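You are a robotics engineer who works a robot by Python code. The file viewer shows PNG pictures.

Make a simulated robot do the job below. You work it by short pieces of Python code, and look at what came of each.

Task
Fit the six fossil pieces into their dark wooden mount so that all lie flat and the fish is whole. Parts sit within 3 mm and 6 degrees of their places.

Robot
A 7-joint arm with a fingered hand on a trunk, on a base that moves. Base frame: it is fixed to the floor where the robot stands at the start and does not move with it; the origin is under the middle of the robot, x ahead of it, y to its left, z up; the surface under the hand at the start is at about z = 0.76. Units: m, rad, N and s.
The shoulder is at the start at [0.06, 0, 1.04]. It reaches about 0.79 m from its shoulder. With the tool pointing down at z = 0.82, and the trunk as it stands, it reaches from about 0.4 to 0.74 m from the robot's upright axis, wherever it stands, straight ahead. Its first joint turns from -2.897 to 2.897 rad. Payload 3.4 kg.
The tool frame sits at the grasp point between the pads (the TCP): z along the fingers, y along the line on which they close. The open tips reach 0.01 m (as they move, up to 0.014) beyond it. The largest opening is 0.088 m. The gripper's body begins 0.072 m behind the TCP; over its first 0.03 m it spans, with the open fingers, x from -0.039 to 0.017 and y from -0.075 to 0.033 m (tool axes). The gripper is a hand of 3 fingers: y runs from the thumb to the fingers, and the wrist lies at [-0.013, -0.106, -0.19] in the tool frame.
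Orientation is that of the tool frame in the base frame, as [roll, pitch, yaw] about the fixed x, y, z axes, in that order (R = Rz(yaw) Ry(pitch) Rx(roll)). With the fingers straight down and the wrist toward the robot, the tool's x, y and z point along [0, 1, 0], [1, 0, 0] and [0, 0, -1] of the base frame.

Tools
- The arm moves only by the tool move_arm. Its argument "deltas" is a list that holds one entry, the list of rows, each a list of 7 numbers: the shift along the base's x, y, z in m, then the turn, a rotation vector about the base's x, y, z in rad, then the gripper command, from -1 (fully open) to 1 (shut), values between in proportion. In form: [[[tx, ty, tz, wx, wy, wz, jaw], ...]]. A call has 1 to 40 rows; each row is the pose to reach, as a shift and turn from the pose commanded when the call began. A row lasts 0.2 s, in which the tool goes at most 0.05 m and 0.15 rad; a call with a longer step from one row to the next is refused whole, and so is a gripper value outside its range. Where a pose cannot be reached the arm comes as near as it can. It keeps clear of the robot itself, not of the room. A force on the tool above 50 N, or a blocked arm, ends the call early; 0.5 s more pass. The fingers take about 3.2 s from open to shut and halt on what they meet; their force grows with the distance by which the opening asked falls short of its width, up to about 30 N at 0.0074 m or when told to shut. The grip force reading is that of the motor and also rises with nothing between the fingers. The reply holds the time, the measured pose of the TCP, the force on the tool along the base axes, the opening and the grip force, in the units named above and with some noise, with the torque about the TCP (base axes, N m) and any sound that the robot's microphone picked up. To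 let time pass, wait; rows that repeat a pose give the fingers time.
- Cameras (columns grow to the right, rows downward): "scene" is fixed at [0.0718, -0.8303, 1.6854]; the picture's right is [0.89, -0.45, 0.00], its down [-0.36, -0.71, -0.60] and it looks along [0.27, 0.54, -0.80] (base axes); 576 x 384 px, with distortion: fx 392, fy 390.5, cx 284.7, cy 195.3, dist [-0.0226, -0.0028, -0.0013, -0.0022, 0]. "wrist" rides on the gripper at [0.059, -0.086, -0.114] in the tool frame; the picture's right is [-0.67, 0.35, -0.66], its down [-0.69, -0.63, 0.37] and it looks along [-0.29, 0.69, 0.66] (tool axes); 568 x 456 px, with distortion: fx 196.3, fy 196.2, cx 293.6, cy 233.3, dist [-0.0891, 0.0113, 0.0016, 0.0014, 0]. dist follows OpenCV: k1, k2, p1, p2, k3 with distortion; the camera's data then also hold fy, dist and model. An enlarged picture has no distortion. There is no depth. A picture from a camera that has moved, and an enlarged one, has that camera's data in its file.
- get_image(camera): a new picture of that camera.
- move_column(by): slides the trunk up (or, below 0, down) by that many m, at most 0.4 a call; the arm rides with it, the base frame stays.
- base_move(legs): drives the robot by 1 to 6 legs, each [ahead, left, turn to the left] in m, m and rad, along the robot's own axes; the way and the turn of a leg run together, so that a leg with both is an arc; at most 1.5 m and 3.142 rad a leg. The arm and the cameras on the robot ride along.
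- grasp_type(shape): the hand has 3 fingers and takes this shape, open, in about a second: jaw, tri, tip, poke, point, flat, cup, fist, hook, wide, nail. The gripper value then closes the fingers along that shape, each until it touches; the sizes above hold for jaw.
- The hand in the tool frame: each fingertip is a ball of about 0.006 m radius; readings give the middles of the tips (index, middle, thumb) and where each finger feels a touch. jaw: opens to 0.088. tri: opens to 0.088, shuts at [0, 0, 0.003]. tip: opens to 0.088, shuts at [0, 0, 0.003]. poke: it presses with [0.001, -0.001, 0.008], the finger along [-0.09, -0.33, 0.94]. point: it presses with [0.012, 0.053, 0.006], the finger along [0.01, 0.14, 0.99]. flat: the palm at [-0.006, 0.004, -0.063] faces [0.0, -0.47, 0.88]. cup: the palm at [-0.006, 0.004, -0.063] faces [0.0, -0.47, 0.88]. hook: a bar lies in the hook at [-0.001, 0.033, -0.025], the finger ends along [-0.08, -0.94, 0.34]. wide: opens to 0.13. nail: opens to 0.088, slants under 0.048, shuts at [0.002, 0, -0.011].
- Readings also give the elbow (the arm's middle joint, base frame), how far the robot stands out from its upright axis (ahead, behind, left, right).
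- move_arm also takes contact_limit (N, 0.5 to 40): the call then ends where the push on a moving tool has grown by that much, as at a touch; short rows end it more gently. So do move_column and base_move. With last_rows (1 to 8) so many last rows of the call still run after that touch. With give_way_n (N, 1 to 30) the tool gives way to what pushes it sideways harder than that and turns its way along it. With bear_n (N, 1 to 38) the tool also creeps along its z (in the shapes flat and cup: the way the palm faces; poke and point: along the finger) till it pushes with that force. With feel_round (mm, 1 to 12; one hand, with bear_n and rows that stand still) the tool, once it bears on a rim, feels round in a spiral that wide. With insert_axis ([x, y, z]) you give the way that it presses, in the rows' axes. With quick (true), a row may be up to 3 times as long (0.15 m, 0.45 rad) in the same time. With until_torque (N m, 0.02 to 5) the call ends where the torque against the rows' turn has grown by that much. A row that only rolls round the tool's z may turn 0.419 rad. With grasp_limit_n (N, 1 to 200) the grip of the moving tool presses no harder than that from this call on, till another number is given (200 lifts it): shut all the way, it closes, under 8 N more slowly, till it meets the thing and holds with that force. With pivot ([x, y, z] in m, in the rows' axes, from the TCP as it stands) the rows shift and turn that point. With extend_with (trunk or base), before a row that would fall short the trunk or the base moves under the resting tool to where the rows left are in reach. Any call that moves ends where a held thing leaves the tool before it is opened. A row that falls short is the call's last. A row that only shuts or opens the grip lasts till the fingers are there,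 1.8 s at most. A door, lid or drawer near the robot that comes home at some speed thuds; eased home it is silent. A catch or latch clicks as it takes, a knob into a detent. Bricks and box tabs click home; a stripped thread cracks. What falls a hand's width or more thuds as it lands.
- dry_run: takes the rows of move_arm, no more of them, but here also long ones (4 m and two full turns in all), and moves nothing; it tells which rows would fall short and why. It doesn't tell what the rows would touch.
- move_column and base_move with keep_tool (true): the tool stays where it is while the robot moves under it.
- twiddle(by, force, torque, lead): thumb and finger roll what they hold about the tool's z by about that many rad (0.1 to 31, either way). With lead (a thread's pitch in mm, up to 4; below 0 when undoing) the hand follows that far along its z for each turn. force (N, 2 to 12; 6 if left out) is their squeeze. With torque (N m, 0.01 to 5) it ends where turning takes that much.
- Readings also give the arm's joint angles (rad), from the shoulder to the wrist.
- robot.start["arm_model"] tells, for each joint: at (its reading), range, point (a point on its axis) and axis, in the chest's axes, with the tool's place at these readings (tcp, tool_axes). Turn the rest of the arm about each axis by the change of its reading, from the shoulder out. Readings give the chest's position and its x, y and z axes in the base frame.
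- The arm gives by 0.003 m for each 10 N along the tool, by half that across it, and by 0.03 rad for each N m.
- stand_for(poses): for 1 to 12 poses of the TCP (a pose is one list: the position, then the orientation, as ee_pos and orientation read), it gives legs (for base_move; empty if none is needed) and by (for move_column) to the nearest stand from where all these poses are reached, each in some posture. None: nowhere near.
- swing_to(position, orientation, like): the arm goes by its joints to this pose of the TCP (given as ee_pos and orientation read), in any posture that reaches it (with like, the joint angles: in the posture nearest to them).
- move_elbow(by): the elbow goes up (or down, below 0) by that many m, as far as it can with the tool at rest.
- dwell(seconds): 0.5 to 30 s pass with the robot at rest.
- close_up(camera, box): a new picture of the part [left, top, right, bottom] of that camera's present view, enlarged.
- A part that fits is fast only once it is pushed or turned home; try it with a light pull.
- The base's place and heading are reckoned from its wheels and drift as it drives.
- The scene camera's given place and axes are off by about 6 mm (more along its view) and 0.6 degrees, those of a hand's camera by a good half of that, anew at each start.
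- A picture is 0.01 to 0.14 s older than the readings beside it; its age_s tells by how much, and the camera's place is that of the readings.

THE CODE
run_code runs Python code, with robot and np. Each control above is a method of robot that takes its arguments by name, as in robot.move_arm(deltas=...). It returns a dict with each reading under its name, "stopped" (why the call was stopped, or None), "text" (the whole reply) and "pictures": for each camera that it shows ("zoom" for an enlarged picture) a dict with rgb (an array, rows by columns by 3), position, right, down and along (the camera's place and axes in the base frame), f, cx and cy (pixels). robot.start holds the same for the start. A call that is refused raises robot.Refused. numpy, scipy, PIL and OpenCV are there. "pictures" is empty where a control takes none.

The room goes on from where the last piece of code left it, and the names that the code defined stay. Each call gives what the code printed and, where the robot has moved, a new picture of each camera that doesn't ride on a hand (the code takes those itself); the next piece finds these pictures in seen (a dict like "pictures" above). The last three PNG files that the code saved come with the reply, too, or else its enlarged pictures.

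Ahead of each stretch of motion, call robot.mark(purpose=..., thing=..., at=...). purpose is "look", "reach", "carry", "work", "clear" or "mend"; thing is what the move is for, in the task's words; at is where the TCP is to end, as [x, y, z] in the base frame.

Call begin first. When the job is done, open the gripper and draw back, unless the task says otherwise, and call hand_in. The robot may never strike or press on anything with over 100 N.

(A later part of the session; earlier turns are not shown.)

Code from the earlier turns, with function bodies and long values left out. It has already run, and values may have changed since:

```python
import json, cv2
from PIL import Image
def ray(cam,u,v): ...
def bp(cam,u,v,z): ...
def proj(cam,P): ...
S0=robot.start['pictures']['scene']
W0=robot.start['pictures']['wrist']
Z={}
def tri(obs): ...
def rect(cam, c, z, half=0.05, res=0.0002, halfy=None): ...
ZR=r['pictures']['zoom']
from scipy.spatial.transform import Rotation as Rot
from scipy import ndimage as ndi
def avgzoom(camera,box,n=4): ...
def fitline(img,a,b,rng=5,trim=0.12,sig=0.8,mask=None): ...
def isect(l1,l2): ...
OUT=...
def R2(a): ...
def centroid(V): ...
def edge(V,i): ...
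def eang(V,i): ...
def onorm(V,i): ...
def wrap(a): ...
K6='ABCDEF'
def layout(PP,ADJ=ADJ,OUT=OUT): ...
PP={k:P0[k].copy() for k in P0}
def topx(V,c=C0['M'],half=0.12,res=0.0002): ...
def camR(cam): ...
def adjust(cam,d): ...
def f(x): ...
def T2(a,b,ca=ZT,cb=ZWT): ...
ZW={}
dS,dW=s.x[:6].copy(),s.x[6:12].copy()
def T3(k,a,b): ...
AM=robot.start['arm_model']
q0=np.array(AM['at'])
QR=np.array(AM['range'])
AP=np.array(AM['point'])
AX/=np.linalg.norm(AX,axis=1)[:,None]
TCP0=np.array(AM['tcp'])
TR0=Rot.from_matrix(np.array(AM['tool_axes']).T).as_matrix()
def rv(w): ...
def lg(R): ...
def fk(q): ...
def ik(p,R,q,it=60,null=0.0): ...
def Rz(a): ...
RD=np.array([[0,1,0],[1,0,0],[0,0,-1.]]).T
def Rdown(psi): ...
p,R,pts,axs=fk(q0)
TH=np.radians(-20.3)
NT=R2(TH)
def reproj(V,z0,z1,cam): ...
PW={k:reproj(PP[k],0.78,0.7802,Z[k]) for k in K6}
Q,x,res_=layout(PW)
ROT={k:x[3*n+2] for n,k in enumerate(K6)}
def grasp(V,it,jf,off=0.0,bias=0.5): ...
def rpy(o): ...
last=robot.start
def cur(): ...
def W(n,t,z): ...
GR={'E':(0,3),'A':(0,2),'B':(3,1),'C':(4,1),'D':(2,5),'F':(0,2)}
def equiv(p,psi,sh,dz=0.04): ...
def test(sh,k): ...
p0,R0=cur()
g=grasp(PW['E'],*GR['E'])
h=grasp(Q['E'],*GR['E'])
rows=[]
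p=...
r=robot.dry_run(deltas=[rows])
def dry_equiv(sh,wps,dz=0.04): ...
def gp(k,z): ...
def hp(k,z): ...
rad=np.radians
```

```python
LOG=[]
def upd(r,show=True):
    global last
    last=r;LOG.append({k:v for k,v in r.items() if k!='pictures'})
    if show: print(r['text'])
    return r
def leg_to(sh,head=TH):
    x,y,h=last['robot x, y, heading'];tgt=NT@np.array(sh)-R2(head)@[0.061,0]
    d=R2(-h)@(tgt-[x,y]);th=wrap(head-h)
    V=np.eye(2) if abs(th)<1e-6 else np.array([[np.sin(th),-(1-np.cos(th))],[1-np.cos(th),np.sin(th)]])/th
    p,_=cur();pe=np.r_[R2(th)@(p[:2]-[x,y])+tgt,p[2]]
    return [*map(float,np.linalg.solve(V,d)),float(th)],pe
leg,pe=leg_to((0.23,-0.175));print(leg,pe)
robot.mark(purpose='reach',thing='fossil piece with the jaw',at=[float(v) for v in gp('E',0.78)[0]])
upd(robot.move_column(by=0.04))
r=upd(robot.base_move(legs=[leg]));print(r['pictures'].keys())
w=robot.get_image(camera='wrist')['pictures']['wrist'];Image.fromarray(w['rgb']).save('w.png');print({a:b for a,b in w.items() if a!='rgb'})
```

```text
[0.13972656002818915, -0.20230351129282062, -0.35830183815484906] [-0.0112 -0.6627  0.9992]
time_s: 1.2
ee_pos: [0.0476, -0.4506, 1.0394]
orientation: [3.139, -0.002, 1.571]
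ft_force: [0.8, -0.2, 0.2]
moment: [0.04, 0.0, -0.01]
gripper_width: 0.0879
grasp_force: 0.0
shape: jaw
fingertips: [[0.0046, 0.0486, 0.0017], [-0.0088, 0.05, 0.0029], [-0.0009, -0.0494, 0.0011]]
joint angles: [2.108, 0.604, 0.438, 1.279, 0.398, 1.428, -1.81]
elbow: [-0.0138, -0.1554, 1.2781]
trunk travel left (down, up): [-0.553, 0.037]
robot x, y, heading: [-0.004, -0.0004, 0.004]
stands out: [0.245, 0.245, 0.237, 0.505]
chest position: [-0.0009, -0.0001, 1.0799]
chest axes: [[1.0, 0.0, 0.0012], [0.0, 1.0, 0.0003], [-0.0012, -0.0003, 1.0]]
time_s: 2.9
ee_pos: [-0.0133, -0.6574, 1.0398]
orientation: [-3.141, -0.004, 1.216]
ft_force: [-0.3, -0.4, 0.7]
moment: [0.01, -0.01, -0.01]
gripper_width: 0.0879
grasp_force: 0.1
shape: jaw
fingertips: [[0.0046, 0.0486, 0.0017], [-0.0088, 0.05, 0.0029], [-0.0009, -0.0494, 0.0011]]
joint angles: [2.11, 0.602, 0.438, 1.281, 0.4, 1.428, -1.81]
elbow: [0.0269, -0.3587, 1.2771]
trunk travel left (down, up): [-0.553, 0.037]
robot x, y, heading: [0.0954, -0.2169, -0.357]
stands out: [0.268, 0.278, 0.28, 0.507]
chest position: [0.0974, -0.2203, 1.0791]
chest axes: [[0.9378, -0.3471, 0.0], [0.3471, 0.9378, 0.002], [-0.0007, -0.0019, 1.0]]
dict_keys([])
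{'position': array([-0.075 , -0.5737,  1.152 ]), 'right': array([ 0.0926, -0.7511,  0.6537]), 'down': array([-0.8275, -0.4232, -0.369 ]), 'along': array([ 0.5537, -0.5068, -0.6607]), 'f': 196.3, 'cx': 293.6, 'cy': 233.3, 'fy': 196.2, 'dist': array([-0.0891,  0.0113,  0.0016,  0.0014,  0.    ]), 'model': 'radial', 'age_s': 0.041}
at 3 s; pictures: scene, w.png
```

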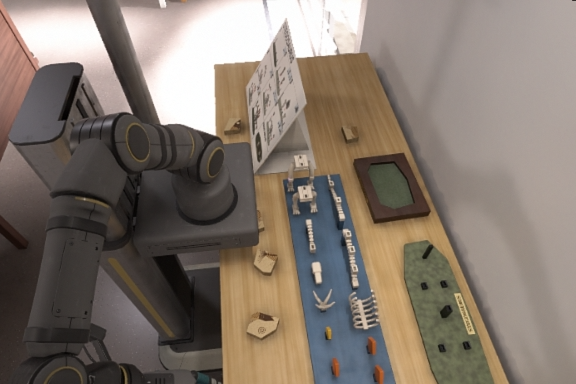

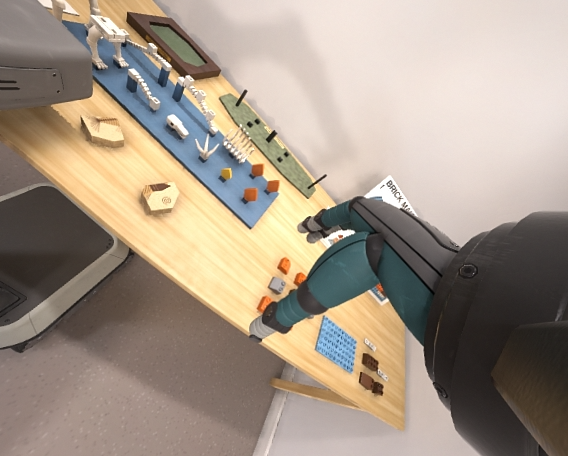

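```python
PAR={};PRI={}
def addp(n,v,sig,mean=None):
    PAR[n]=np.atleast_1d(np.array(v,float)).ravel().copy();PRI[n]=(PAR[n].copy() if mean is None else np.array(mean,float)*np.ones(len(PAR[n])),np.array(sig,float)*np.ones(len(PAR[n])))
addp('dS',dS,[.005,.005,.008,.008,.008,.008],0);addp('dW',dW,[.003]*3+[.005]*3,0)
addp('zt',0.761,0.004);addp('h',0.019,0.002);addp('zm',0.787,0.01);addp('dp',0.008,0.003)
for k in K6:
    c=centroid(Q[k]);addp('V'+k,Q[k]-c,0.001);addp(k+'@t',[*centroid(PW[k]),-ROT[k]],[.05,.05,.5])
cM=centroid(PW['P']);addp('VP',PW['P']-cM,0.0015);addp('VM',PW['M']-cM,0.003);addp('M@0',[*cM,0],[.05,.05,.5])
addp('st0',[0,0,0],1e-6);STC={'st0':np.zeros(2)};STAND='st0'
POSES={};VIEWS=[];MEAS={}
def ortho(R): return Rot.from_matrix(R).as_matrix()
def H4(R,t): T=np.eye(4);T[:3,:3]=R;T[:3,3]=t;return T
def D6(d): return H4(rv(d[3:6]),d[:3])
def camT(cam): return H4(ortho(camR(cam)),cam['position'])
def standT(st,P=PAR):
    d=P[st];R=Rz(d[2]);c=np.r_[STC[st],0];return H4(R,c-R@c+np.r_[d[:2],0])
# nominal camera in the tool frame, averaged from readings
HE=[]
def add_he(cam,r): HE.append(np.linalg.inv(H4(rpy(r['orientation']),r['ee_pos']))@camT(cam))
def he(): return H4(Rot.from_matrix(np.array(HE)[:,:3,:3]).mean().as_matrix(),np.mean(HE,0)[:3,3])
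add_he(W0,robot.start);add_he(w,last);TC=he();print(HE[0],HE[1],sep='\n')
def newstand():
    global STAND
    n='st%d'%len(STC);T=standT(STAND);STC[n]=np.array(last['robot x, y, heading'][:2]);c=np.r_[STC[n],0,1]
    addp(n,[*(T@c-c)[:2],PAR[STAND][2]],[.01,.01,.02]);STAND=n
def newpose(cam,r=None):
    n='p%d'%len(POSES);POSES[n]=dict(T=camT(cam),st=STAND,r=r,full=cam);addp(n,np.zeros(6),[.0002]*3+[.0007]*3);return n
def toolT(pn,P=PAR): o=POSES[pn];return standT(o['st'],P)@o['T']@D6(P[pn])@np.linalg.inv(TC)
def viewT(v,P=PAR):
    if v['kind']=='scene': return v['T']@D6(P['dS'])
    o=POSES[v['pose']];return standT(o['st'],P)@o['T']@D6(P[v['pose']])@D6(P['dW'])
def objT(obj,state,v,P=PAR):
    s=P[state]
    if obj in 'PM': return H4(Rz(s[2]),[s[0],s[1],P['zm'][0]])
    kind=state.split('@')[1][0]
    if kind=='t': return H4(Rz(s[2]),[s[0],s[1],P['zt'][0]+P['h'][0]])
    if kind=='i': return H4(Rz(s[2]),[s[0],s[1],P['zm'][0]-P['dp'][0]+P['h'][0]])
    if kind=='h': return toolT(v['pose'],P)@HB[state]@D6(s)
    if kind=='f': return HB[state]@D6(s)
HB={}
def verts(obj,state,v,P=PAR):
    V=P['V'+obj].reshape(-1,2);n=len(V);d=P['dp'][0] if obj in 'PM' else P['h'][0]
    X=np.r_[np.c_[V,np.zeros(n)],np.c_[V,np.full(n,-d)]];T=objT(obj,state,v,P);return X@T[:3,:3].T+T[:3,3]
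def vproj(v,X,P=PAR,T=None):
    T=viewT(v,P) if T is None else T;Y=(np.atleast_2d(X)-T[:3,3])@T[:3,:3];return Y[:,:2]/Y[:,2:]*v['f']+[v['cx'],v['cy']]
def addview(z,pose=None):
    v=dict(z);v['T']=camT(z);v['pose']=pose;v['id']=len(VIEWS);VIEWS.append(v);return v
def gres(key,P=PAR):
    vi,obj,state=key;v=VIEWS[vi];M=MEAS[key];uv=vproj(v,verts(obj,state,v,P),P)
    I=np.array(list(M));a=uv[I[:,0]];b=uv[I[:,1]];t=b-a;t/=np.linalg.norm(t,axis=1)[:,None];n=np.c_[-t[:,1],t[:,0]]
    pts=np.array([m[0] for m in M.values()]);sg=np.array([m[1] for m in M.values()])
    return (((pts-a[:,None])*n[:,None]).sum(2)/sg[:,None]).ravel()
def gdeps(key):
    vi,obj,state=key;v=VIEWS[vi];d=['V'+obj,state,'zt','h','zm','dp']
    d+=['dS'] if v['kind']=='scene' else ['dW']
    if v['kind']=='wrist' or '@h' in state: d+=[v['pose'],POSES[v['pose']]['st']]
    return d
EXTRA={}
def solve(it=4,free=None,verbose=True):
    global COV,OFF
    names=[n for n in PAR if free is None or n in free];OFF={};N=0
    for n in names: OFF[n]=np.arange(N,N+len(PAR[n]));N+=len(PAR[n])
    G=[(gdeps(k),(lambda k=k:gres(k)),True) for k in MEAS if MEAS[k]]+[(d,f,False) for d,f in EXTRA.values()]
    for _ in range(it):
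        A=np.zeros((N,N));b=np.zeros(N);allr=[]
        for n in names:
            m,s=PRI[n];A[OFF[n],OFF[n]]+=1/s**2;b[OFF[n]]-=(PAR[n]-m)/s**2
        for deps,fn,rob in G:
            deps=[d for d in deps if d in OFF]
            if not deps: continue
            r=fn();J=[]
            for d in deps:
                for i in range(len(PAR[d])):
                    o=PAR[d][i];PAR[d][i]=o+1e-6;J.append((fn()-r)/1e-6);PAR[d][i]=o
            J=np.array(J).T;w=1/(1+(r/2.0)**2) if rob and _>0 else (1/np.sqrt(1+(r/2)**2) if rob else np.ones(len(r)));ix=np.concatenate([OFF[d] for d in deps])
            A[np.ix_(ix,ix)]+=J.T@(J*w[:,None]);b[ix]-=J.T@(w*r);allr+=list(r)
        dx=np.linalg.solve(A,b)
        for n in names: PAR[n]+=dx[OFF[n]]
    COV=np.linalg.inv(A);allr=np.abs(allr)
    if verbose: print('n',len(allr),'median |r| %.2f'%np.median(allr),'>3:',(allr>3).sum())
def sd(n): return np.sqrt(np.diag(COV)[OFF[n]])
def show(*ns):
    for n in ns: print(n,(PAR[n]*1000).round(2),'+-',(sd(n)*1000).round(2) if n in OFF else '')
def edges(v,obj,state):
    X=verts(obj,state,v);n=len(X)//2;c=viewT(v)[:3,3];E=[]
    fac=[]
    for i in range(n):
        j=(i+1)%n;nr=np.cross(X[j]-X[i],X[i]-X[i+n]);nr/=np.linalg.norm(nr);d=c-X[i];fac.append(nr@d/np.linalg.norm(d))
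    for i in range(n):
        j=(i+1)%n
        if np.linalg.norm(X[i]-X[j])>0.008 or v['kind']=='wrist' and np.linalg.norm(c-X[i])<0.3: E.append((i,j,'top'))
        if obj=='P':
            if fac[i]<-0.15: E.append((i+n,j+n,'bot'))
        elif obj!='M':
            if fac[i]>0.2 and np.linalg.norm(X[i]-X[j])>0.012: E.append((i+n,j+n,'bot'))
    return X,E
def occluded(c,Pts,X):
    """is each point hidden by the convex prism X (shrunk a little)"""
    n=len(X)//2;up=X[0]-X[n];up/=np.linalg.norm(up);pl=[(up,X[0]),(-up,X[n])]
    for i in range(n):
        nr=np.cross(X[(i+1)%n]-X[i],up);pl.append((nr/np.linalg.norm(nr),X[i]))
    d=Pts-c;t0=np.zeros(len(Pts));t1=1-0.0015/np.linalg.norm(d,axis=1)
    for nr,p in pl:
        den=d@nr;num=(p-c)@nr+0.0003;t=num/np.where(abs(den)<1e-12,1e-12,den)
        t0=np.where(den<0,np.maximum(t0,t),t0);t1=np.where(den>0,np.minimum(t1,t),t1)
    return t0<t1
def fit2(img,a,b,ok_fn,rng,sig):
    L=np.linalg.norm(b-a);t=(b-a)/L;n=np.array([-t[1],t[0]]);H,W_=img.shape[:2]
    s=np.linspace(0.07,0.93,int(max(8,min(L,400))));pts=a+s[:,None]*(b-a)
    ok=(pts[:,0]>6)&(pts[:,0]<W_-7)&(pts[:,1]>6)&(pts[:,1]<H-7)&ok_fn(s,pts)
    if ok.sum()<8 or ok.mean()*L<14: return None
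    s=s[ok];pts=pts[ok];vis=ok.mean()*L
    st=0.25;o=np.arange(-rng-4,rng+4.01,st);G=(pts[:,None,:]+o[None,:,None]*n).astype(np.float32)
    I=np.log(np.maximum(cv2.remap(img,G[...,0],G[...,1],cv2.INTER_CUBIC,borderMode=cv2.BORDER_REPLICATE),0)+25)
    F=np.stack([I.mean(2),1.5*(I[...,0]-I[...,2]),1.5*(I[...,1]-0.5*(I[...,0]+I[...,2]))],2)
    g=ndi.gaussian_filter1d(ndi.gaussian_filter1d(F,1.0,axis=0,mode='nearest'),sig/st,axis=1,order=1)/st
    m=np.linalg.norm(g,axis=2,keepdims=True);g=g/np.sqrt(m+0.004)
    g=np.linalg.norm(ndi.gaussian_filter1d(g,max(3,len(s)/12),axis=0,mode='reflect'),axis=2)
    w=(s-s[0])/(s[-1]-s[0]);idx=np.arange(len(s))
    def sc(o0,o1):
        x=((o0[...,None]*(1-w)+o1[...,None]*w)-o[0])/st;i=np.clip(np.floor(x).astype(int),0,len(o)-2);f=x-i
        return (g[idx,i]*(1-f)+g[idx,i+1]*f).mean(-1)
    c=np.arange(-rng,rng+.01,0.5);A,B=np.meshgrid(c,c,indexing='ij');Sx=sc(A,B);i=np.unravel_index(Sx.argmax(),Sx.shape)
    c2=np.arange(-.5,.51,0.1);A2,B2=np.meshgrid(A[i]+c2,B[i]+c2,indexing='ij');S2=sc(A2,B2);j=np.unravel_index(S2.argmax(),S2.shape)
    return np.array([pts[0]+A2[j]*n,pts[-1]+B2[j]*n]),S2[j]**2,vis
def measure(v,obj,state,rng=4,occ=(),skip=(),bots=True):
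    X,E=edges(v,obj,state);T=viewT(v);uv=vproj(v,X);c=T[:3,3];dep=(X-c)@T[:3,2];M={}
    OX=[verts(o,s_,v) for o,s_ in occ if o!=obj and o not in 'PM']
    for i,j,kind in E:
        if (i,j) in skip or (obj,i,j) in v.get('skip',()) or min(dep[i],dep[j])<0.02 or (kind=='bot' and not bots): continue
        def okf(s,pts):
            s3=s/dep[j]/((1-s)/dep[i]+s/dep[j]);P3=X[i]+s3[:,None]*(X[j]-X[i]);ok=np.ones(len(s),bool)
            for O in OX: ok&=~occluded(c,P3,O)
            if v.get('mask') is not None:
                H,W_=v['mask'].shape;ii=np.clip(pts.round().astype(int),0,[W_-1,H-1]);ok&=v['mask'][ii[:,1],ii[:,0]]
            return ok
        f_=fit2(v['rgbf'],uv[i],uv[j],okf,rng,0.9)
        if f_ is None: continue
        a,b=f_[0];t=(b-a)/np.linalg.norm(b-a)
        f_=fit2(v['rgbf'],a+t*((uv[i]-a)@t),a+t*((uv[j]-a)@t),okf,1.5,0.8)
        if f_ is None or f_[1]<0.003: continue
        mmpx=v['f']/(0.5*(dep[i]+dep[j]))/1000
        sg=np.hypot(0.35,0.06*mmpx)*(1+0.006/f_[1])*max(1,np.sqrt(60/f_[2]))*(2.5 if kind=='bot' and obj!='P' and '@h' not in state else 1)
        M[(i,j)]=(f_[0],sg)
    MEAS[(v['id'],obj,state)]=M;return M
def draw(v,scale=2,extra=()):
    im=cv2.resize(v['rgb'],None,fx=scale,fy=scale,interpolation=cv2.INTER_CUBIC)
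    if v.get('mask') is not None:
        m=cv2.resize(v['mask'].astype(np.uint8),None,fx=scale,fy=scale,interpolation=cv2.INTER_NEAREST);cs,_=cv2.findContours(m,cv2.RETR_LIST,cv2.CHAIN_APPROX_SIMPLE);cv2.drawContours(im,cs,-1,(255,0,255),1)
    F=lambda p:tuple(int(x) for x in np.clip(((np.array(p)+.5)*scale-.5)*16,-1e6,1e6))
    for key,M in MEAS.items():
        if key[0]!=v['id']: continue
        X,E=edges(v,*key[1:]);uv=vproj(v,X)
        for i,j,kd in E:
            if (i,j) not in M and kd!='top': continue
            for s in np.linspace(0,1,int(min(300,np.linalg.norm(uv[j]-uv[i])*scale/9))+2): cv2.circle(im,F(uv[i]+s*(uv[j]-uv[i])),12,(0,255,255),-1,cv2.LINE_AA,4)
        if M:
            r=gres(key).reshape(-1,2)
            for (pts,sg),rr in zip(M.values(),r):
                for p,e in zip(pts,rr): cv2.circle(im,F(p),64,(255,0,0) if abs(e)>3 else (0,255,0),1,cv2.LINE_AA,4)
    for X in extra: cv2.polylines(im,[np.array([F(p) for p in vproj(v,X)],np.int32)],True,(255,255,0),1,cv2.LINE_AA,4)
    return im
def save(n,im): Image.fromarray(im).save(n+'.png')
def grid(ims,nc):
    h=max(i.shape[0] for i in ims);w_=max(i.shape[1] for i in ims);nr=-(-len(ims)//nc);G=np.zeros((nr*h,nc*w_,3),np.uint8)
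    for n,i in enumerate(ims): G[n//nc*h:n//nc*h+i.shape[0],n%nc*w_:n%nc*w_+i.shape[1]]=i
    return G
def zoom_on(camera,X,pose=None,margin=1.15,n=3):
    if camera=='scene': full=S0;v=dict(kind='scene',T=camT(S0))
    else: full=POSES[pose]['full'];v=dict(kind='wrist',pose=pose)
    T=viewT(v);c=dict(full);c['position']=T[:3,3];c['right'],c['down'],c['along']=T[:3,:3].T
    uv=proj(c,X);lo,hi=uv.min(0),uv.max(0);H,W_=full['rgb'].shape[:2];m=(lo+hi)/2
    s=min(1,max((hi-lo)[0]*margin/W_,(hi-lo)[1]*margin/H,1/6.));hw=np.array([W_,H])*s/2;m=np.clip(m,hw,np.array([W_,H])-hw)
    return addview(avgzoom(camera,[*(m-hw),*(m+hw)],n),pose)
def here():
    w=robot.get_image(camera='wrist')['pictures']['wrist'];add_he(w,last);return newpose(w,dict(LOG[-1]))
pA=newpose(W0,{k:v for k,v in robot.start.items() if k!='pictures'})
JOBS=[]
for k in K6: JOBS.append((addview(Z[k]),k,k+'@t'))
v=addview(Z['M']);JOBS+=[(v,'P','M@0'),(v,'M','M@0')]
for k in 'ABCDE': JOBS.append((addview(ZW[k],pA),k,k+'@t'))
v=addview(ZW['M'],pA);JOBS+=[(v,'P','M@0'),(v,'M','M@0')]
for rg in (4,2):
    for v,o,s_ in JOBS: measure(v,o,s_,rng=rg)
    solve()
show('dS','dW','zt','h','zm','dp')
save('a',grid([draw(v,1) for v in VIEWS[:7]],3));save('b',grid([draw(v,1) for v in VIEWS[7:13]],3))
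newstand();p1=here()
V1=[zoom_on('wrist',verts(o,s_,None),p1) for o,s_ in [('E','E@t'),('D','D@t'),('M','M@0')]]
for v,(o,s_) in zip(V1,[('E','E@t'),('D','D@t'),('M','M@0')]): MEAS[(v['id'],o,s_)]={}
save('c',grid([draw(v,1) for v in V1],3))
```

```text
[[-0.6702 -0.6849 -0.2859  0.0583]
 [ 0.3474 -0.6299  0.6947 -0.0869]
 [-0.6558  0.3663  0.6601 -0.1138]
 [ 0.      0.      0.      1.    ]]
[[-0.6695 -0.6858 -0.2855  0.0575]
 [ 0.3474 -0.6288  0.6957 -0.087 ]
 [-0.6566  0.3666  0.6592 -0.1119]
 [ 0.      0.      0.      1.    ]]
n 200 median |r| 0.37 >3: 6
n 200 median |r| 0.32 >3: 2
dS [ 4.03  1.58  2.63 -7.68  0.3  11.18] +- [2.98 3.08 3.66 2.35 2.67 3.37]
dW [-0.2  -0.35 -1.86 -2.08 -3.68 -3.66] +- [2.47 2.59 2.47 2.9  2.03 2.74]
zt [760.18] +- [2.44]
h [19.96] +- [0.17]
zm [785.61] +- [2.51]
dp [9.28] +- [0.13]
at 3 s; pictures: a.png, b.png, c.png
```

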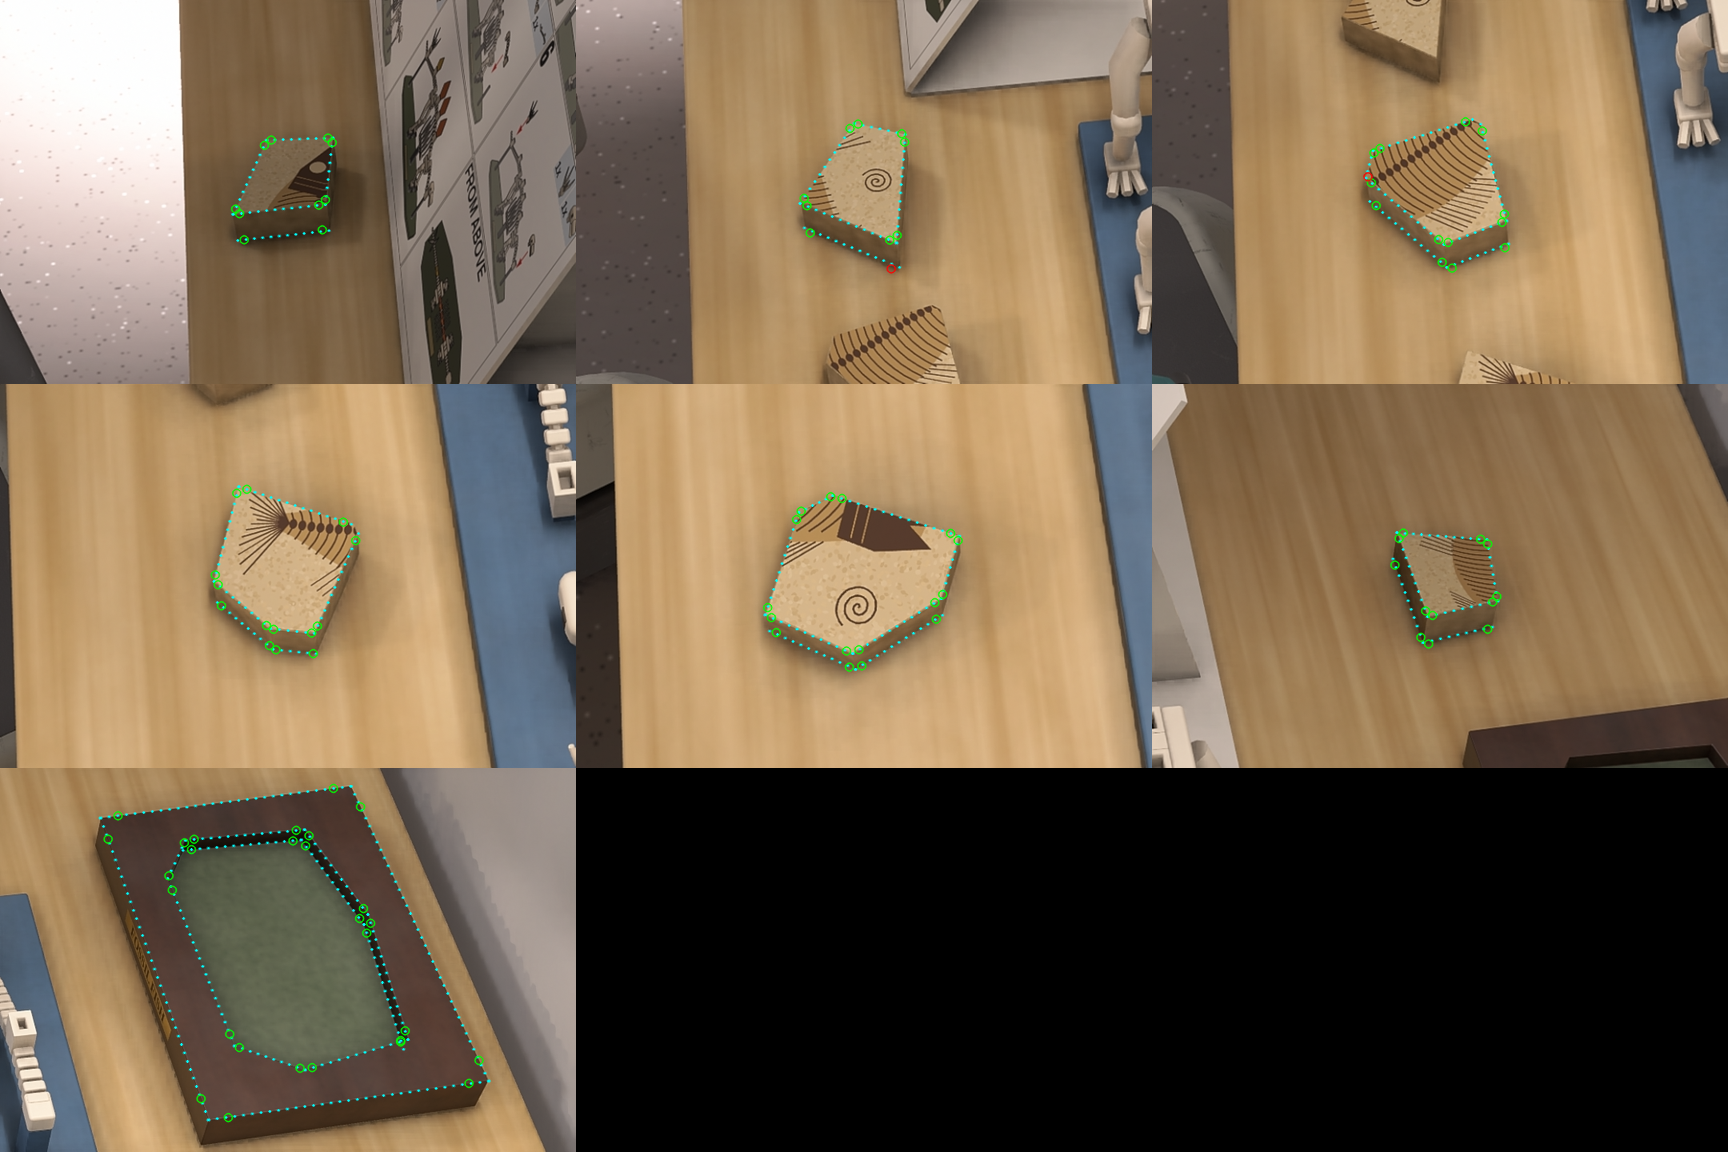

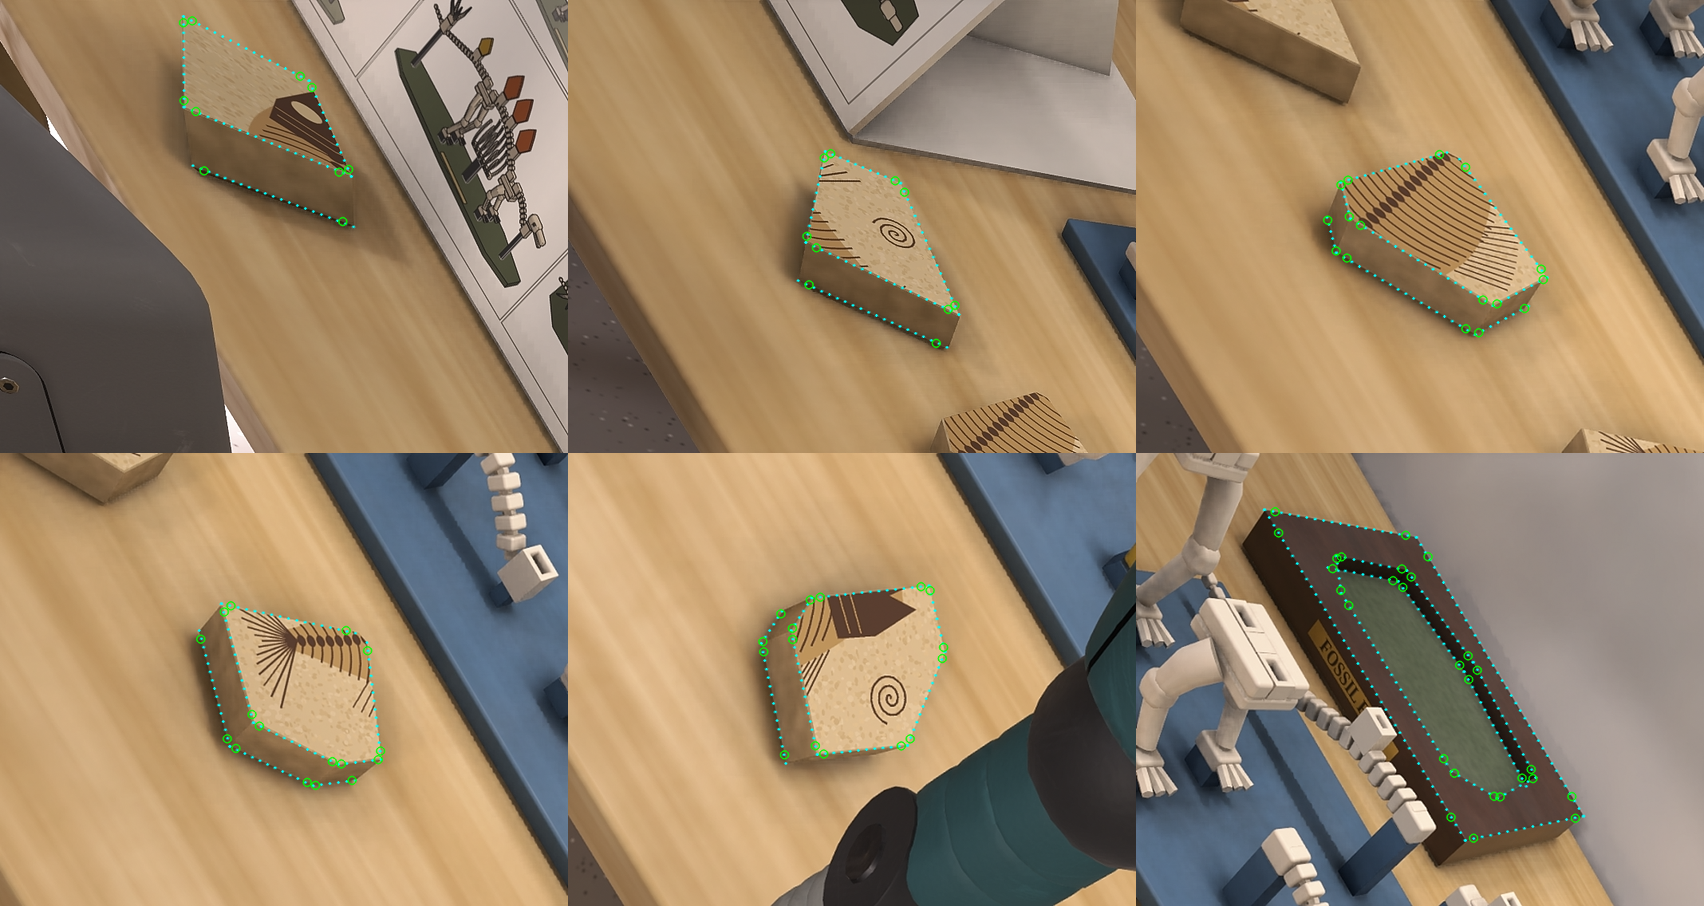

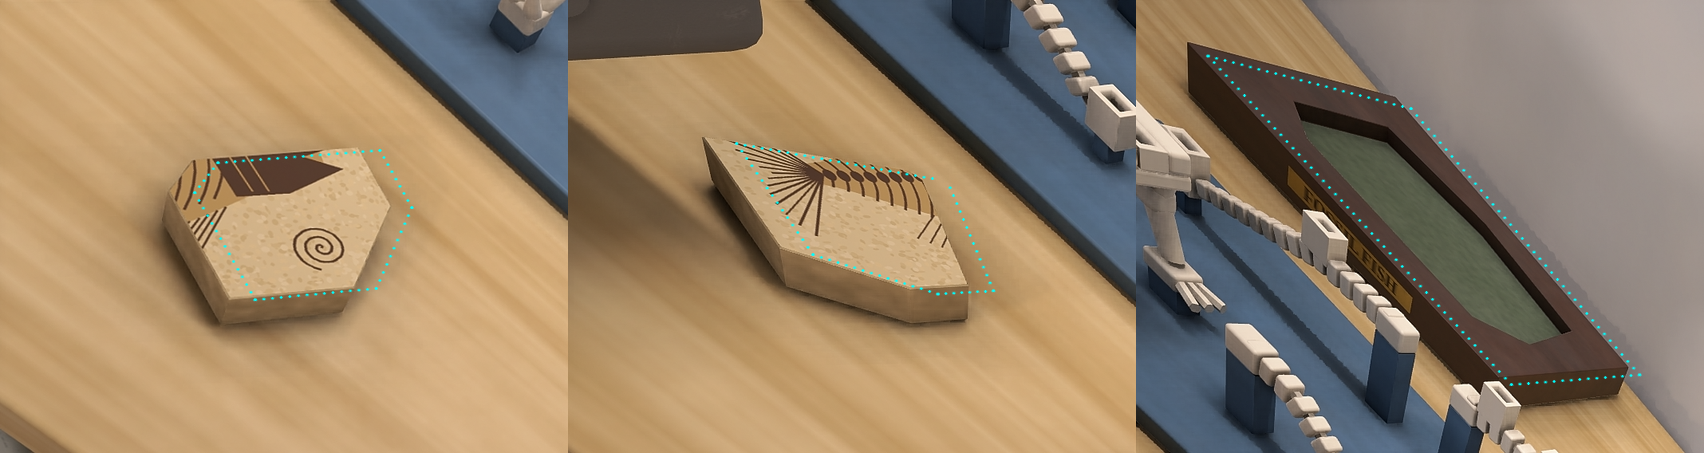

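```python
def coarse(v,obj,state,R=45):
    X,E=edges(v,obj,state);uv=vproj(v,X);I=np.log(v['rgbf']+25)
    F=np.stack([I.mean(2),1.5*(I[...,0]-I[...,2])],2)
    gx=ndi.gaussian_filter(F,(2,2,0),order=(0,1,0));gy=ndi.gaussian_filter(F,(2,2,0),order=(1,0,0));H,W_=F.shape[:2];S=np.zeros((2*R+1,2*R+1))
    for i,j,kd in E:
        if kd!='top' and obj!='P': continue
        t=uv[j]-uv[i];L=np.linalg.norm(t);t/=L;g=-t[1]*gx+t[0]*gy;g=g/np.sqrt(np.linalg.norm(g,axis=2,keepdims=True)+0.003)
        if v.get('mask') is not None: g=g*v['mask'][...,None]
        g=np.pad(g,((R,R),(R,R),(0,0)));pts=(uv[i]+np.linspace(.05,.95,int(L/3)+2)[:,None]*t*L).round().astype(int)
        pts=pts[(pts[:,0]>=0)&(pts[:,0]<W_)&(pts[:,1]>=0)&(pts[:,1]<H)]
        for ch in np.array_split(pts,max(1,len(pts)//12)):
            if len(ch): S+=np.linalg.norm(sum(g[y:y+2*R+1,x:x+2*R+1] for x,y in ch),axis=2)
    y,x=np.unravel_index(S.argmax(),S.shape);d=np.array([x-R,y-R],float)
    MEAS[(v['id'],obj,state)]={(i,j):(np.array([uv[i]+d,uv[j]+d]),4.0) for i,j,kd in E if kd=='top'}
    return d
J1=list(zip(V1,'EDM',['E@t','D@t','M@0']))+[(V1[2],'P','M@0')]
for j in J1: print(coarse(*j))
solve(free=['st1'])
for rg in (6,3):
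    for j in J1: measure(*j,rng=rg)
    solve()
JOBS+=J1
# extra corner of piece C
V=PAR['VC'].reshape(-1,2);t=(V[2]-V[1])/np.linalg.norm(V[2]-V[1]);t2=(V[3]-V[2])/np.linalg.norm(V[3]-V[2])
addp('VC',np.r_[V[:2],[V[2]-0.004*t,V[2]+0.001*t2],V[3:]],0.001)
ADJ=[('A',0,'C',0),('A',1,'E',3),('B',0,'C',3),('B',3,'D',4),('C',4,'D',3),('C',5,'F',1),('C',6,'E',4),('D',2,'F',2),('E',5,'F',0)]
OUT=OUT+[('C',2,4)];GR['C']=(5,1)
for j in JOBS:
    if j[1]=='C': measure(*j,rng=2)
def V_(k): return PAR['V'+k].reshape(-1,2)
def poly(k,s): s=PAR[s] if isinstance(s,str) else s; return V_(k)@R2(s[2]).T+s[:2]
for k in K6: addp('L'+k,[*(centroid(Q[k])-cM),0],[.02,.02,.3])
addp('gap',[.0006,.0013],0.002)
def gaps(Qs,P):
    g={}
    for a,i,b,j in ADJ:
        if a in Qs and b in Qs: g[a+b]=np.array([(p-Qs[a][i])@onorm(Qs[a],i) for p in edge(Qs[b],j)])
    for a,i,j in OUT:
        if a in Qs: g['%s%d|'%(a,i)]=np.array([-(p-P[j])@onorm(P,j) for p in edge(Qs[a],i)])
    return g
def layres():
    g=gaps({k:poly(k,'L'+k) for k in K6},V_('P'));return np.concatenate([(v-PAR['gap'][int('|' in k)])/0.00012 for k,v in g.items()])
def rectres():
    V=V_('M');return np.array([wrap(eang(V,i+1)-eang(V,i)-np.pi/2)/0.0005 for i in range(3)])
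EXTRA['lay']=(['V'+k for k in 'ABCDEFP']+['L'+k for k in K6]+['gap'],layres);EXTRA['rect']=(['VM'],rectres)
solve();show('dS','dW','zt','h','zm','dp','st1','gap');print((layres()*0.12).round(2))
print(np.linalg.norm(np.roll(V_('M'),-1,0)-V_('M'),axis=1))
save('c',grid([draw(v,1) for v in V1],3))
```

```text
[-23.  -2.]
[-32.  -7.]
[-16. -11.]
[-15. -11.]
n 44 median |r| 0.38 >3: 0
n 258 median |r| 0.36 >3: 3
n 258 median |r| 0.32 >3: 3
n 305 median |r| 0.36 >3: 4
dS [ 3.5   2.06  4.15 -7.23  0.52 11.2 ] +- [2.89 2.73 3.44 1.38 2.54 3.29]
dW [-0.23 -0.63 -1.65 -2.37 -3.73 -3.8 ] +- [2.47 2.55 2.45 2.72 1.74 2.69]
zt [760.69] +- [2.4]
h [19.84] +- [0.15]
zm [786.03] +- [2.41]
dp [9.33] +- [0.1]
st1 [ 5.3  -5.36 -4.19] +- [1.28 1.24 1.04]
gap [0.75 0.73] +- [0.31 0.24]
[-0.07  0.08  0.05  0.01  0.03 -0.06  0.   -0.06  0.    0.01 -0.04  0.04 -0.02 -0.01  0.05 -0.02  0.03 -0.01 -0.02  0.01  0.01  0.06  0.02 -0.09  0.02 -0.03
 -0.03 -0.   -0.09  0.01  0.01  0.    0.05  0.01 -0.05  0.05  0.03  0.03  0.02 -0.06 -0.01  0.01  0.02  0.  ]
[0.2236 0.1596 0.2237 0.1596]
at 3 s; pictures: c.png
```

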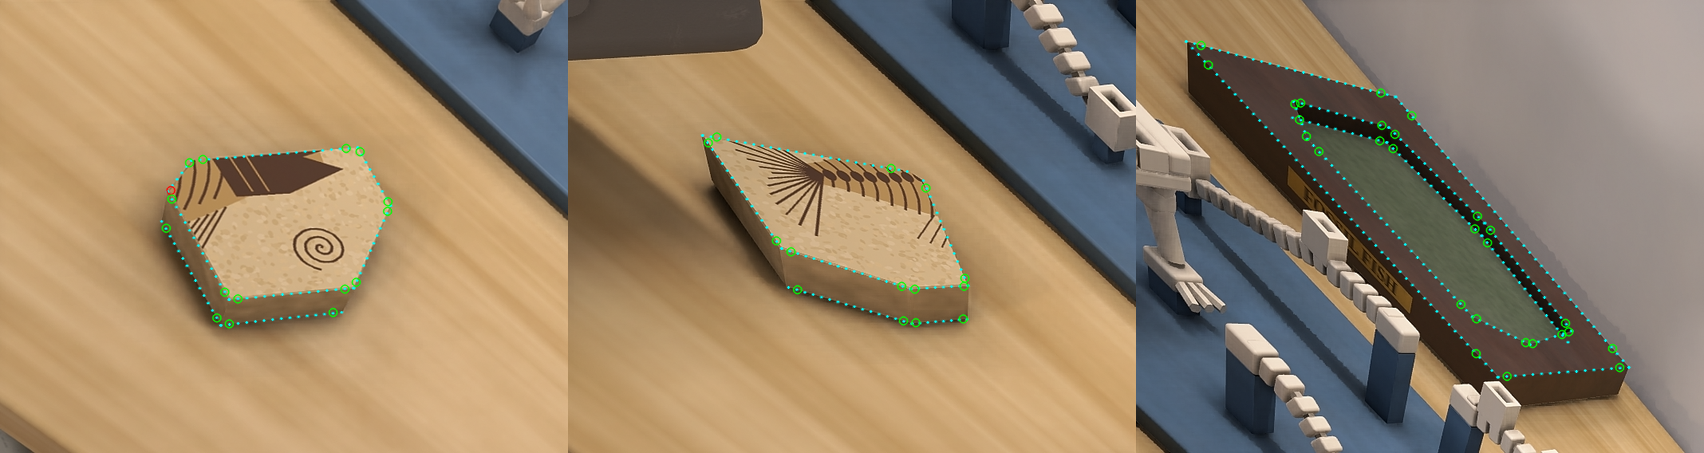

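```python
from scipy.spatial.transform import Slerp
TC=H4(he()[:3,:3],[0.0587,-0.0864,-0.1138])
JAW=-1.0
def jawcmd(wd): return float(np.clip(1-wd/0.044,-1,1))
def tool_now():
    w=robot.get_image(camera='wrist')['pictures']['wrist'];return camT(w)@np.linalg.inv(TC)
CMD=tool_now()
def odo(T): return np.linalg.inv(standT(STAND))@T
def TP(p,psi): return H4(Rdown(psi),p)
def plan(wps,jaw=None,vmax=0.04,wmax=0.125,blend=2.0,ramp=3,jawspan=(0.0,0.6),start=None):
    """wps: poses (robot's frame). rounded corners, eased ends"""
    Ts=[CMD if start is None else start]+list(wps);P=np.array([T[:3,3] for T in Ts]);Rs=Rot.from_matrix([T[:3,:3] for T in Ts])
    seg=[max(np.linalg.norm(P[i+1]-P[i])/vmax,(Rs[i+1]*Rs[i].inv()).magnitude()/wmax,1e-3) for i in range(len(P)-1)]
    s=np.r_[0,np.cumsum(seg)];L=s[-1];u=np.linspace(0,L,600);Pu=np.c_[[np.interp(u,s,P[:,i]) for i in range(3)]].T;Qu=Slerp(s,Rs)(u).as_quat()
    for i in range(1,600):
        if Qu[i]@Qu[i-1]<0: Qu[i]*=-1
    Y=np.c_[Pu,Qu];m=min(299,int(blend/L*600/2))
    if m>0 and len(wps)>1:
        Yp=np.r_[2*Y[0]-Y[m:0:-1],Y,2*Y[-1]-Y[-2:-m-2:-1]];Y=ndi.uniform_filter1d(Yp,2*m+1,axis=0)[m:-m]
    N=1
    while True:
        v=np.minimum(1,np.minimum(np.arange(1,N+1),np.arange(N,0,-1))/(ramp+1.))
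        if v.sum()>=L: break
        N+=1
    uu=np.cumsum(v)/v.sum()*L;Y=np.c_[[np.interp(uu,u,Y[:,i]) for i in range(7)]].T
    j1=JAW if jaw is None else jaw;fr=np.clip((np.arange(1,N+1)/N-jawspan[0])/(jawspan[1]-jawspan[0]),0,1)
    return [(H4(Rot.from_quat(y[3:]).as_matrix(),y[:3]),JAW+(j1-JAW)*f_) for y,f_ in zip(Y,fr)]
def rows_of(pl): return [[*map(float,T[:3,3]-CMD[:3,3]),*map(float,lg(T[:3,:3]@CMD[:3,:3].T)),float(j)] for T,j in pl]
def dry(pl):
    if len(pl)>40: pl=[pl[i] for i in np.linspace(0,len(pl)-1,40).round().astype(int)]
    t=robot.dry_run(deltas=[rows_of(pl)])['text'].split('fingertips')[0];print(len(pl),'rows:',t.strip());return t.startswith('every')
def run(pl,show=True,**kw):
    global CMD,JAW
    for i in range(0,len(pl),40):
        ch=pl[i:i+40];r=upd(robot.move_arm(deltas=[rows_of(ch)],**kw),show and i+40>=len(pl))
        CMD,JAW=ch[-1][0].copy(),ch[-1][1]
        if r['stopped']:
            print('STOPPED',r['stopped']);CMD=tool_now();break
    return r
def mark(p,th,T): robot.mark(purpose=p,thing=th,at=[round(float(x),4) for x in T[:3,3]])
NAME={'E':'fossil piece with the jaw','A':'fossil piece with the eye','B':'fossil piece beside the tail','C':'fossil piece with the back fin','D':'fossil piece with the tail','F':'fossil piece with the belly'}
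GO={'E':(0.003,0.8)}
def gpose(k,z):
    g=grasp(poly(k,k+'@t'),*GR[k],*GO[k]);return odo(TP(np.r_[g[0],z],g[1])),g[2]
T,wd=gpose('E',0.835);print(T,wd)
mid=odo(TP(W(0.34,-0.54,0.93),TH+rad(45)))
pl=plan([mid,T],jaw=jawcmd(wd+0.016));pl+=pl[-1:]
if dry(pl):
    mark('reach',NAME['E'],gpose('E',0.78)[0]);r=run(pl);print(r['pictures'].keys())
    p2=here();print(np.linalg.inv(CMD)@tool_now());save('w',POSES[p2]['full']['rgb'])
    v=zoom_on('wrist',verts('E','E@t',None),p2);MEAS[(v['id'],'E','E@t')]={};save('a',draw(v))
```

```text
[[-0.6966  0.7174  0.      0.1526]
 [ 0.7174  0.6966  0.     -0.5317]
 [ 0.      0.     -1.      0.835 ]
 [ 0.      0.      0.      1.    ]] 0.05427865503790616
14 rows: every row is in reach
time_s: 6.5
ee_pos: [0.1551, -0.5287, 0.8375]
orientation: [3.138, 0.005, 2.339]
ft_force: [0.1, 0.0, -0.7]
moment: [0.04, -0.04, 0.0]
gripper_width: 0.0697
grasp_force: 0.0
shape: jaw
fingertips: [[0.0053, 0.0411, 0.0033], [-0.0088, 0.0406, 0.0035], [-0.0003, -0.042, 0.0032]]
joint angles: [1.88, 0.721, 0.555, 1.934, 0.037, 1.096, -2.494]
elbow: [0.048, -0.4027, 1.2588]
joints allow a turn about the tool's z of: [1.571, -1.745]
trunk travel left (down, up): [-0.553, 0.037]
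robot x, y, heading: [0.0953, -0.2165, -0.357]
stands out: [0.268, 0.278, 0.28, 0.425]
chest position: [0.0958, -0.218, 1.0797]
chest axes: [[0.938, -0.3467, 0.0009], [0.3467, 0.938, 0.0002], [-0.0009, 0.0001, 1.0]]
dict_keys([])
[[ 1.     -0.0018 -0.0038  0.002 ]
 [ 0.0019  1.      0.0019  0.0026]
 [ 0.0038 -0.0019  1.     -0.0037]
 [ 0.      0.      0.      1.    ]]
at 7 s; pictures: scene, w.png, a.png
```

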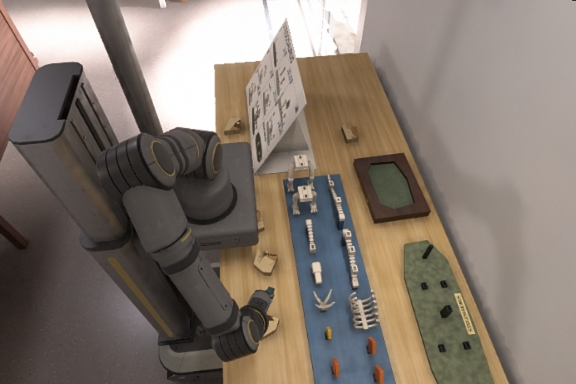

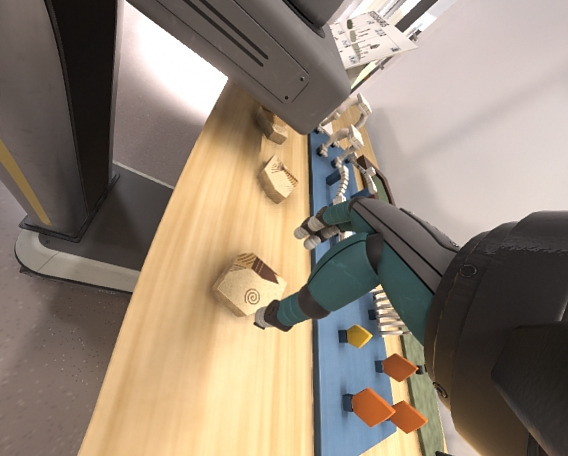

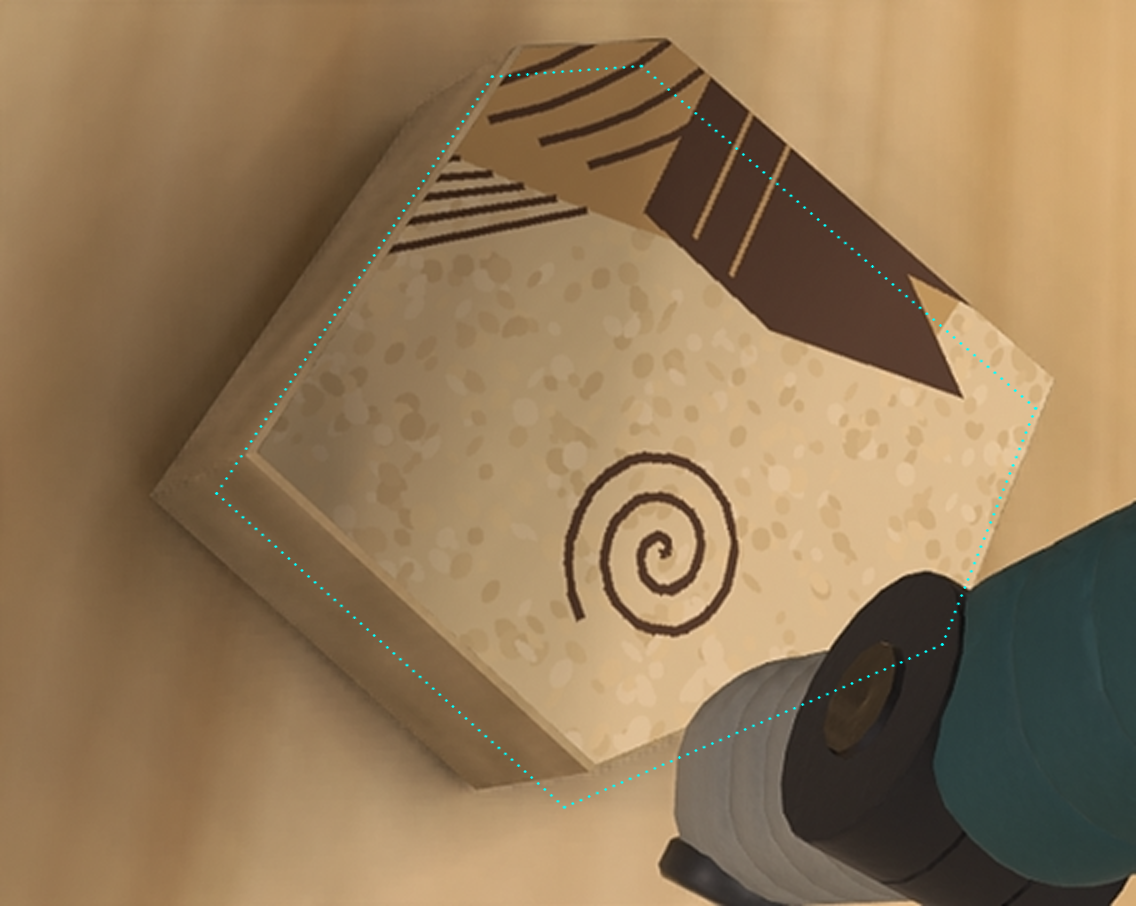

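```python
print(POSES[p2]['T'][:3,3],robot.get_image(camera='wrist')['pictures']['wrist']['position'])
v2=v
r=upd(robot.dwell(seconds=0.5))
p3=here();print(POSES[p3]['T'][:3,3],lg(POSES[p3]['T'][:3,:3]@POSES[p2]['T'][:3,:3].T));print(np.linalg.inv(CMD)@tool_now())
v3=zoom_on('wrist',verts('E','E@t',None),p3)
print(v2['cx'],v2['cy'],v2['f'],v3['cx'],v3['cy'],v3['f'])
print(cv2.phaseCorrelate(v2['rgbf'].mean(2)[:280].astype(float),v3['rgbf'].mean(2)[:280].astype(float),cv2.createHanningWindow((568,280),cv2.CV_64F)))
print([h[:3,3] for h in HE])
def tips_world(pn): T=toolT(pn);return np.array(POSES[pn]['r']['fingertips'])@T[:3,:3].T+T[:3,3]
tp=tips_world(p3);vt=[zoom_on('wrist',tp[:2],p3),zoom_on('wrist',tp[2:],p3)];ims=[]
for v in vt:
    im=draw(v,1.5);T=viewT(v)
    for p in tp:
        u=vproj(v,p)[0];cv2.circle(im,tuple((u*1.5).astype(int)),int(1.5*v['f']*0.006/((p-T[:3,3])@T[:3,2])),(0,255,255),1,cv2.LINE_AA)
    ims.append(im)
save('a',grid(ims,2))
```

```text
[ 0.0498 -0.5462  0.9521] [ 0.0498 -0.5462  0.9521]
time_s: 7.0
ee_pos: [0.154, -0.5299, 0.8389]
orientation: [3.138, 0.005, 2.339]
ft_force: [0.1, 0.4, 0.6]
mean force: [0.18, -0.26, 0.08]
moment: [0.02, -0.03, 0.03]
gripper_width: 0.0697
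grasp_force: 0.1
shape: jaw
fingertips: [[0.0053, 0.0411, 0.0033], [-0.0088, 0.0406, 0.0035], [-0.0003, -0.042, 0.0032]]
joint angles: [1.88, 0.719, 0.555, 1.932, 0.037, 1.098, -2.494]
elbow: [0.0473, -0.4035, 1.257]
trunk travel left (down, up): [-0.553, 0.037]
robot x, y, heading: [0.0953, -0.2165, -0.357]
stands out: [0.268, 0.278, 0.28, 0.425]
chest position: [0.0958, -0.218, 1.0797]
chest axes: [[0.938, -0.3467, 0.0009], [0.3467, 0.938, 0.0002], [-0.0009, 0.0001, 1.0]]
[ 0.0508 -0.5468  0.9515] [-0.0012  0.0008 -0.001 ]
[[ 1.     -0.0028 -0.0041  0.0007]
 [ 0.0028  1.      0.0004  0.0027]
 [ 0.0041 -0.0004  1.     -0.003 ]
 [ 0.      0.      0.      1.    ]]
564.3 -92.8 1113.9 567.8 -87.7 1115.3
((0.47416973128537165, 4.105703061923521), 0.9239657902364967)
[array([ 0.0583, -0.0869, -0.1138]), array([ 0.0575, -0.087 , -0.1119]), array([ 0.0575, -0.087 , -0.1119]), array([ 0.06  , -0.0875, -0.1152]), array([ 0.059 , -0.0856, -0.1132])]
at 7 s; pictures: scene, a.png
```

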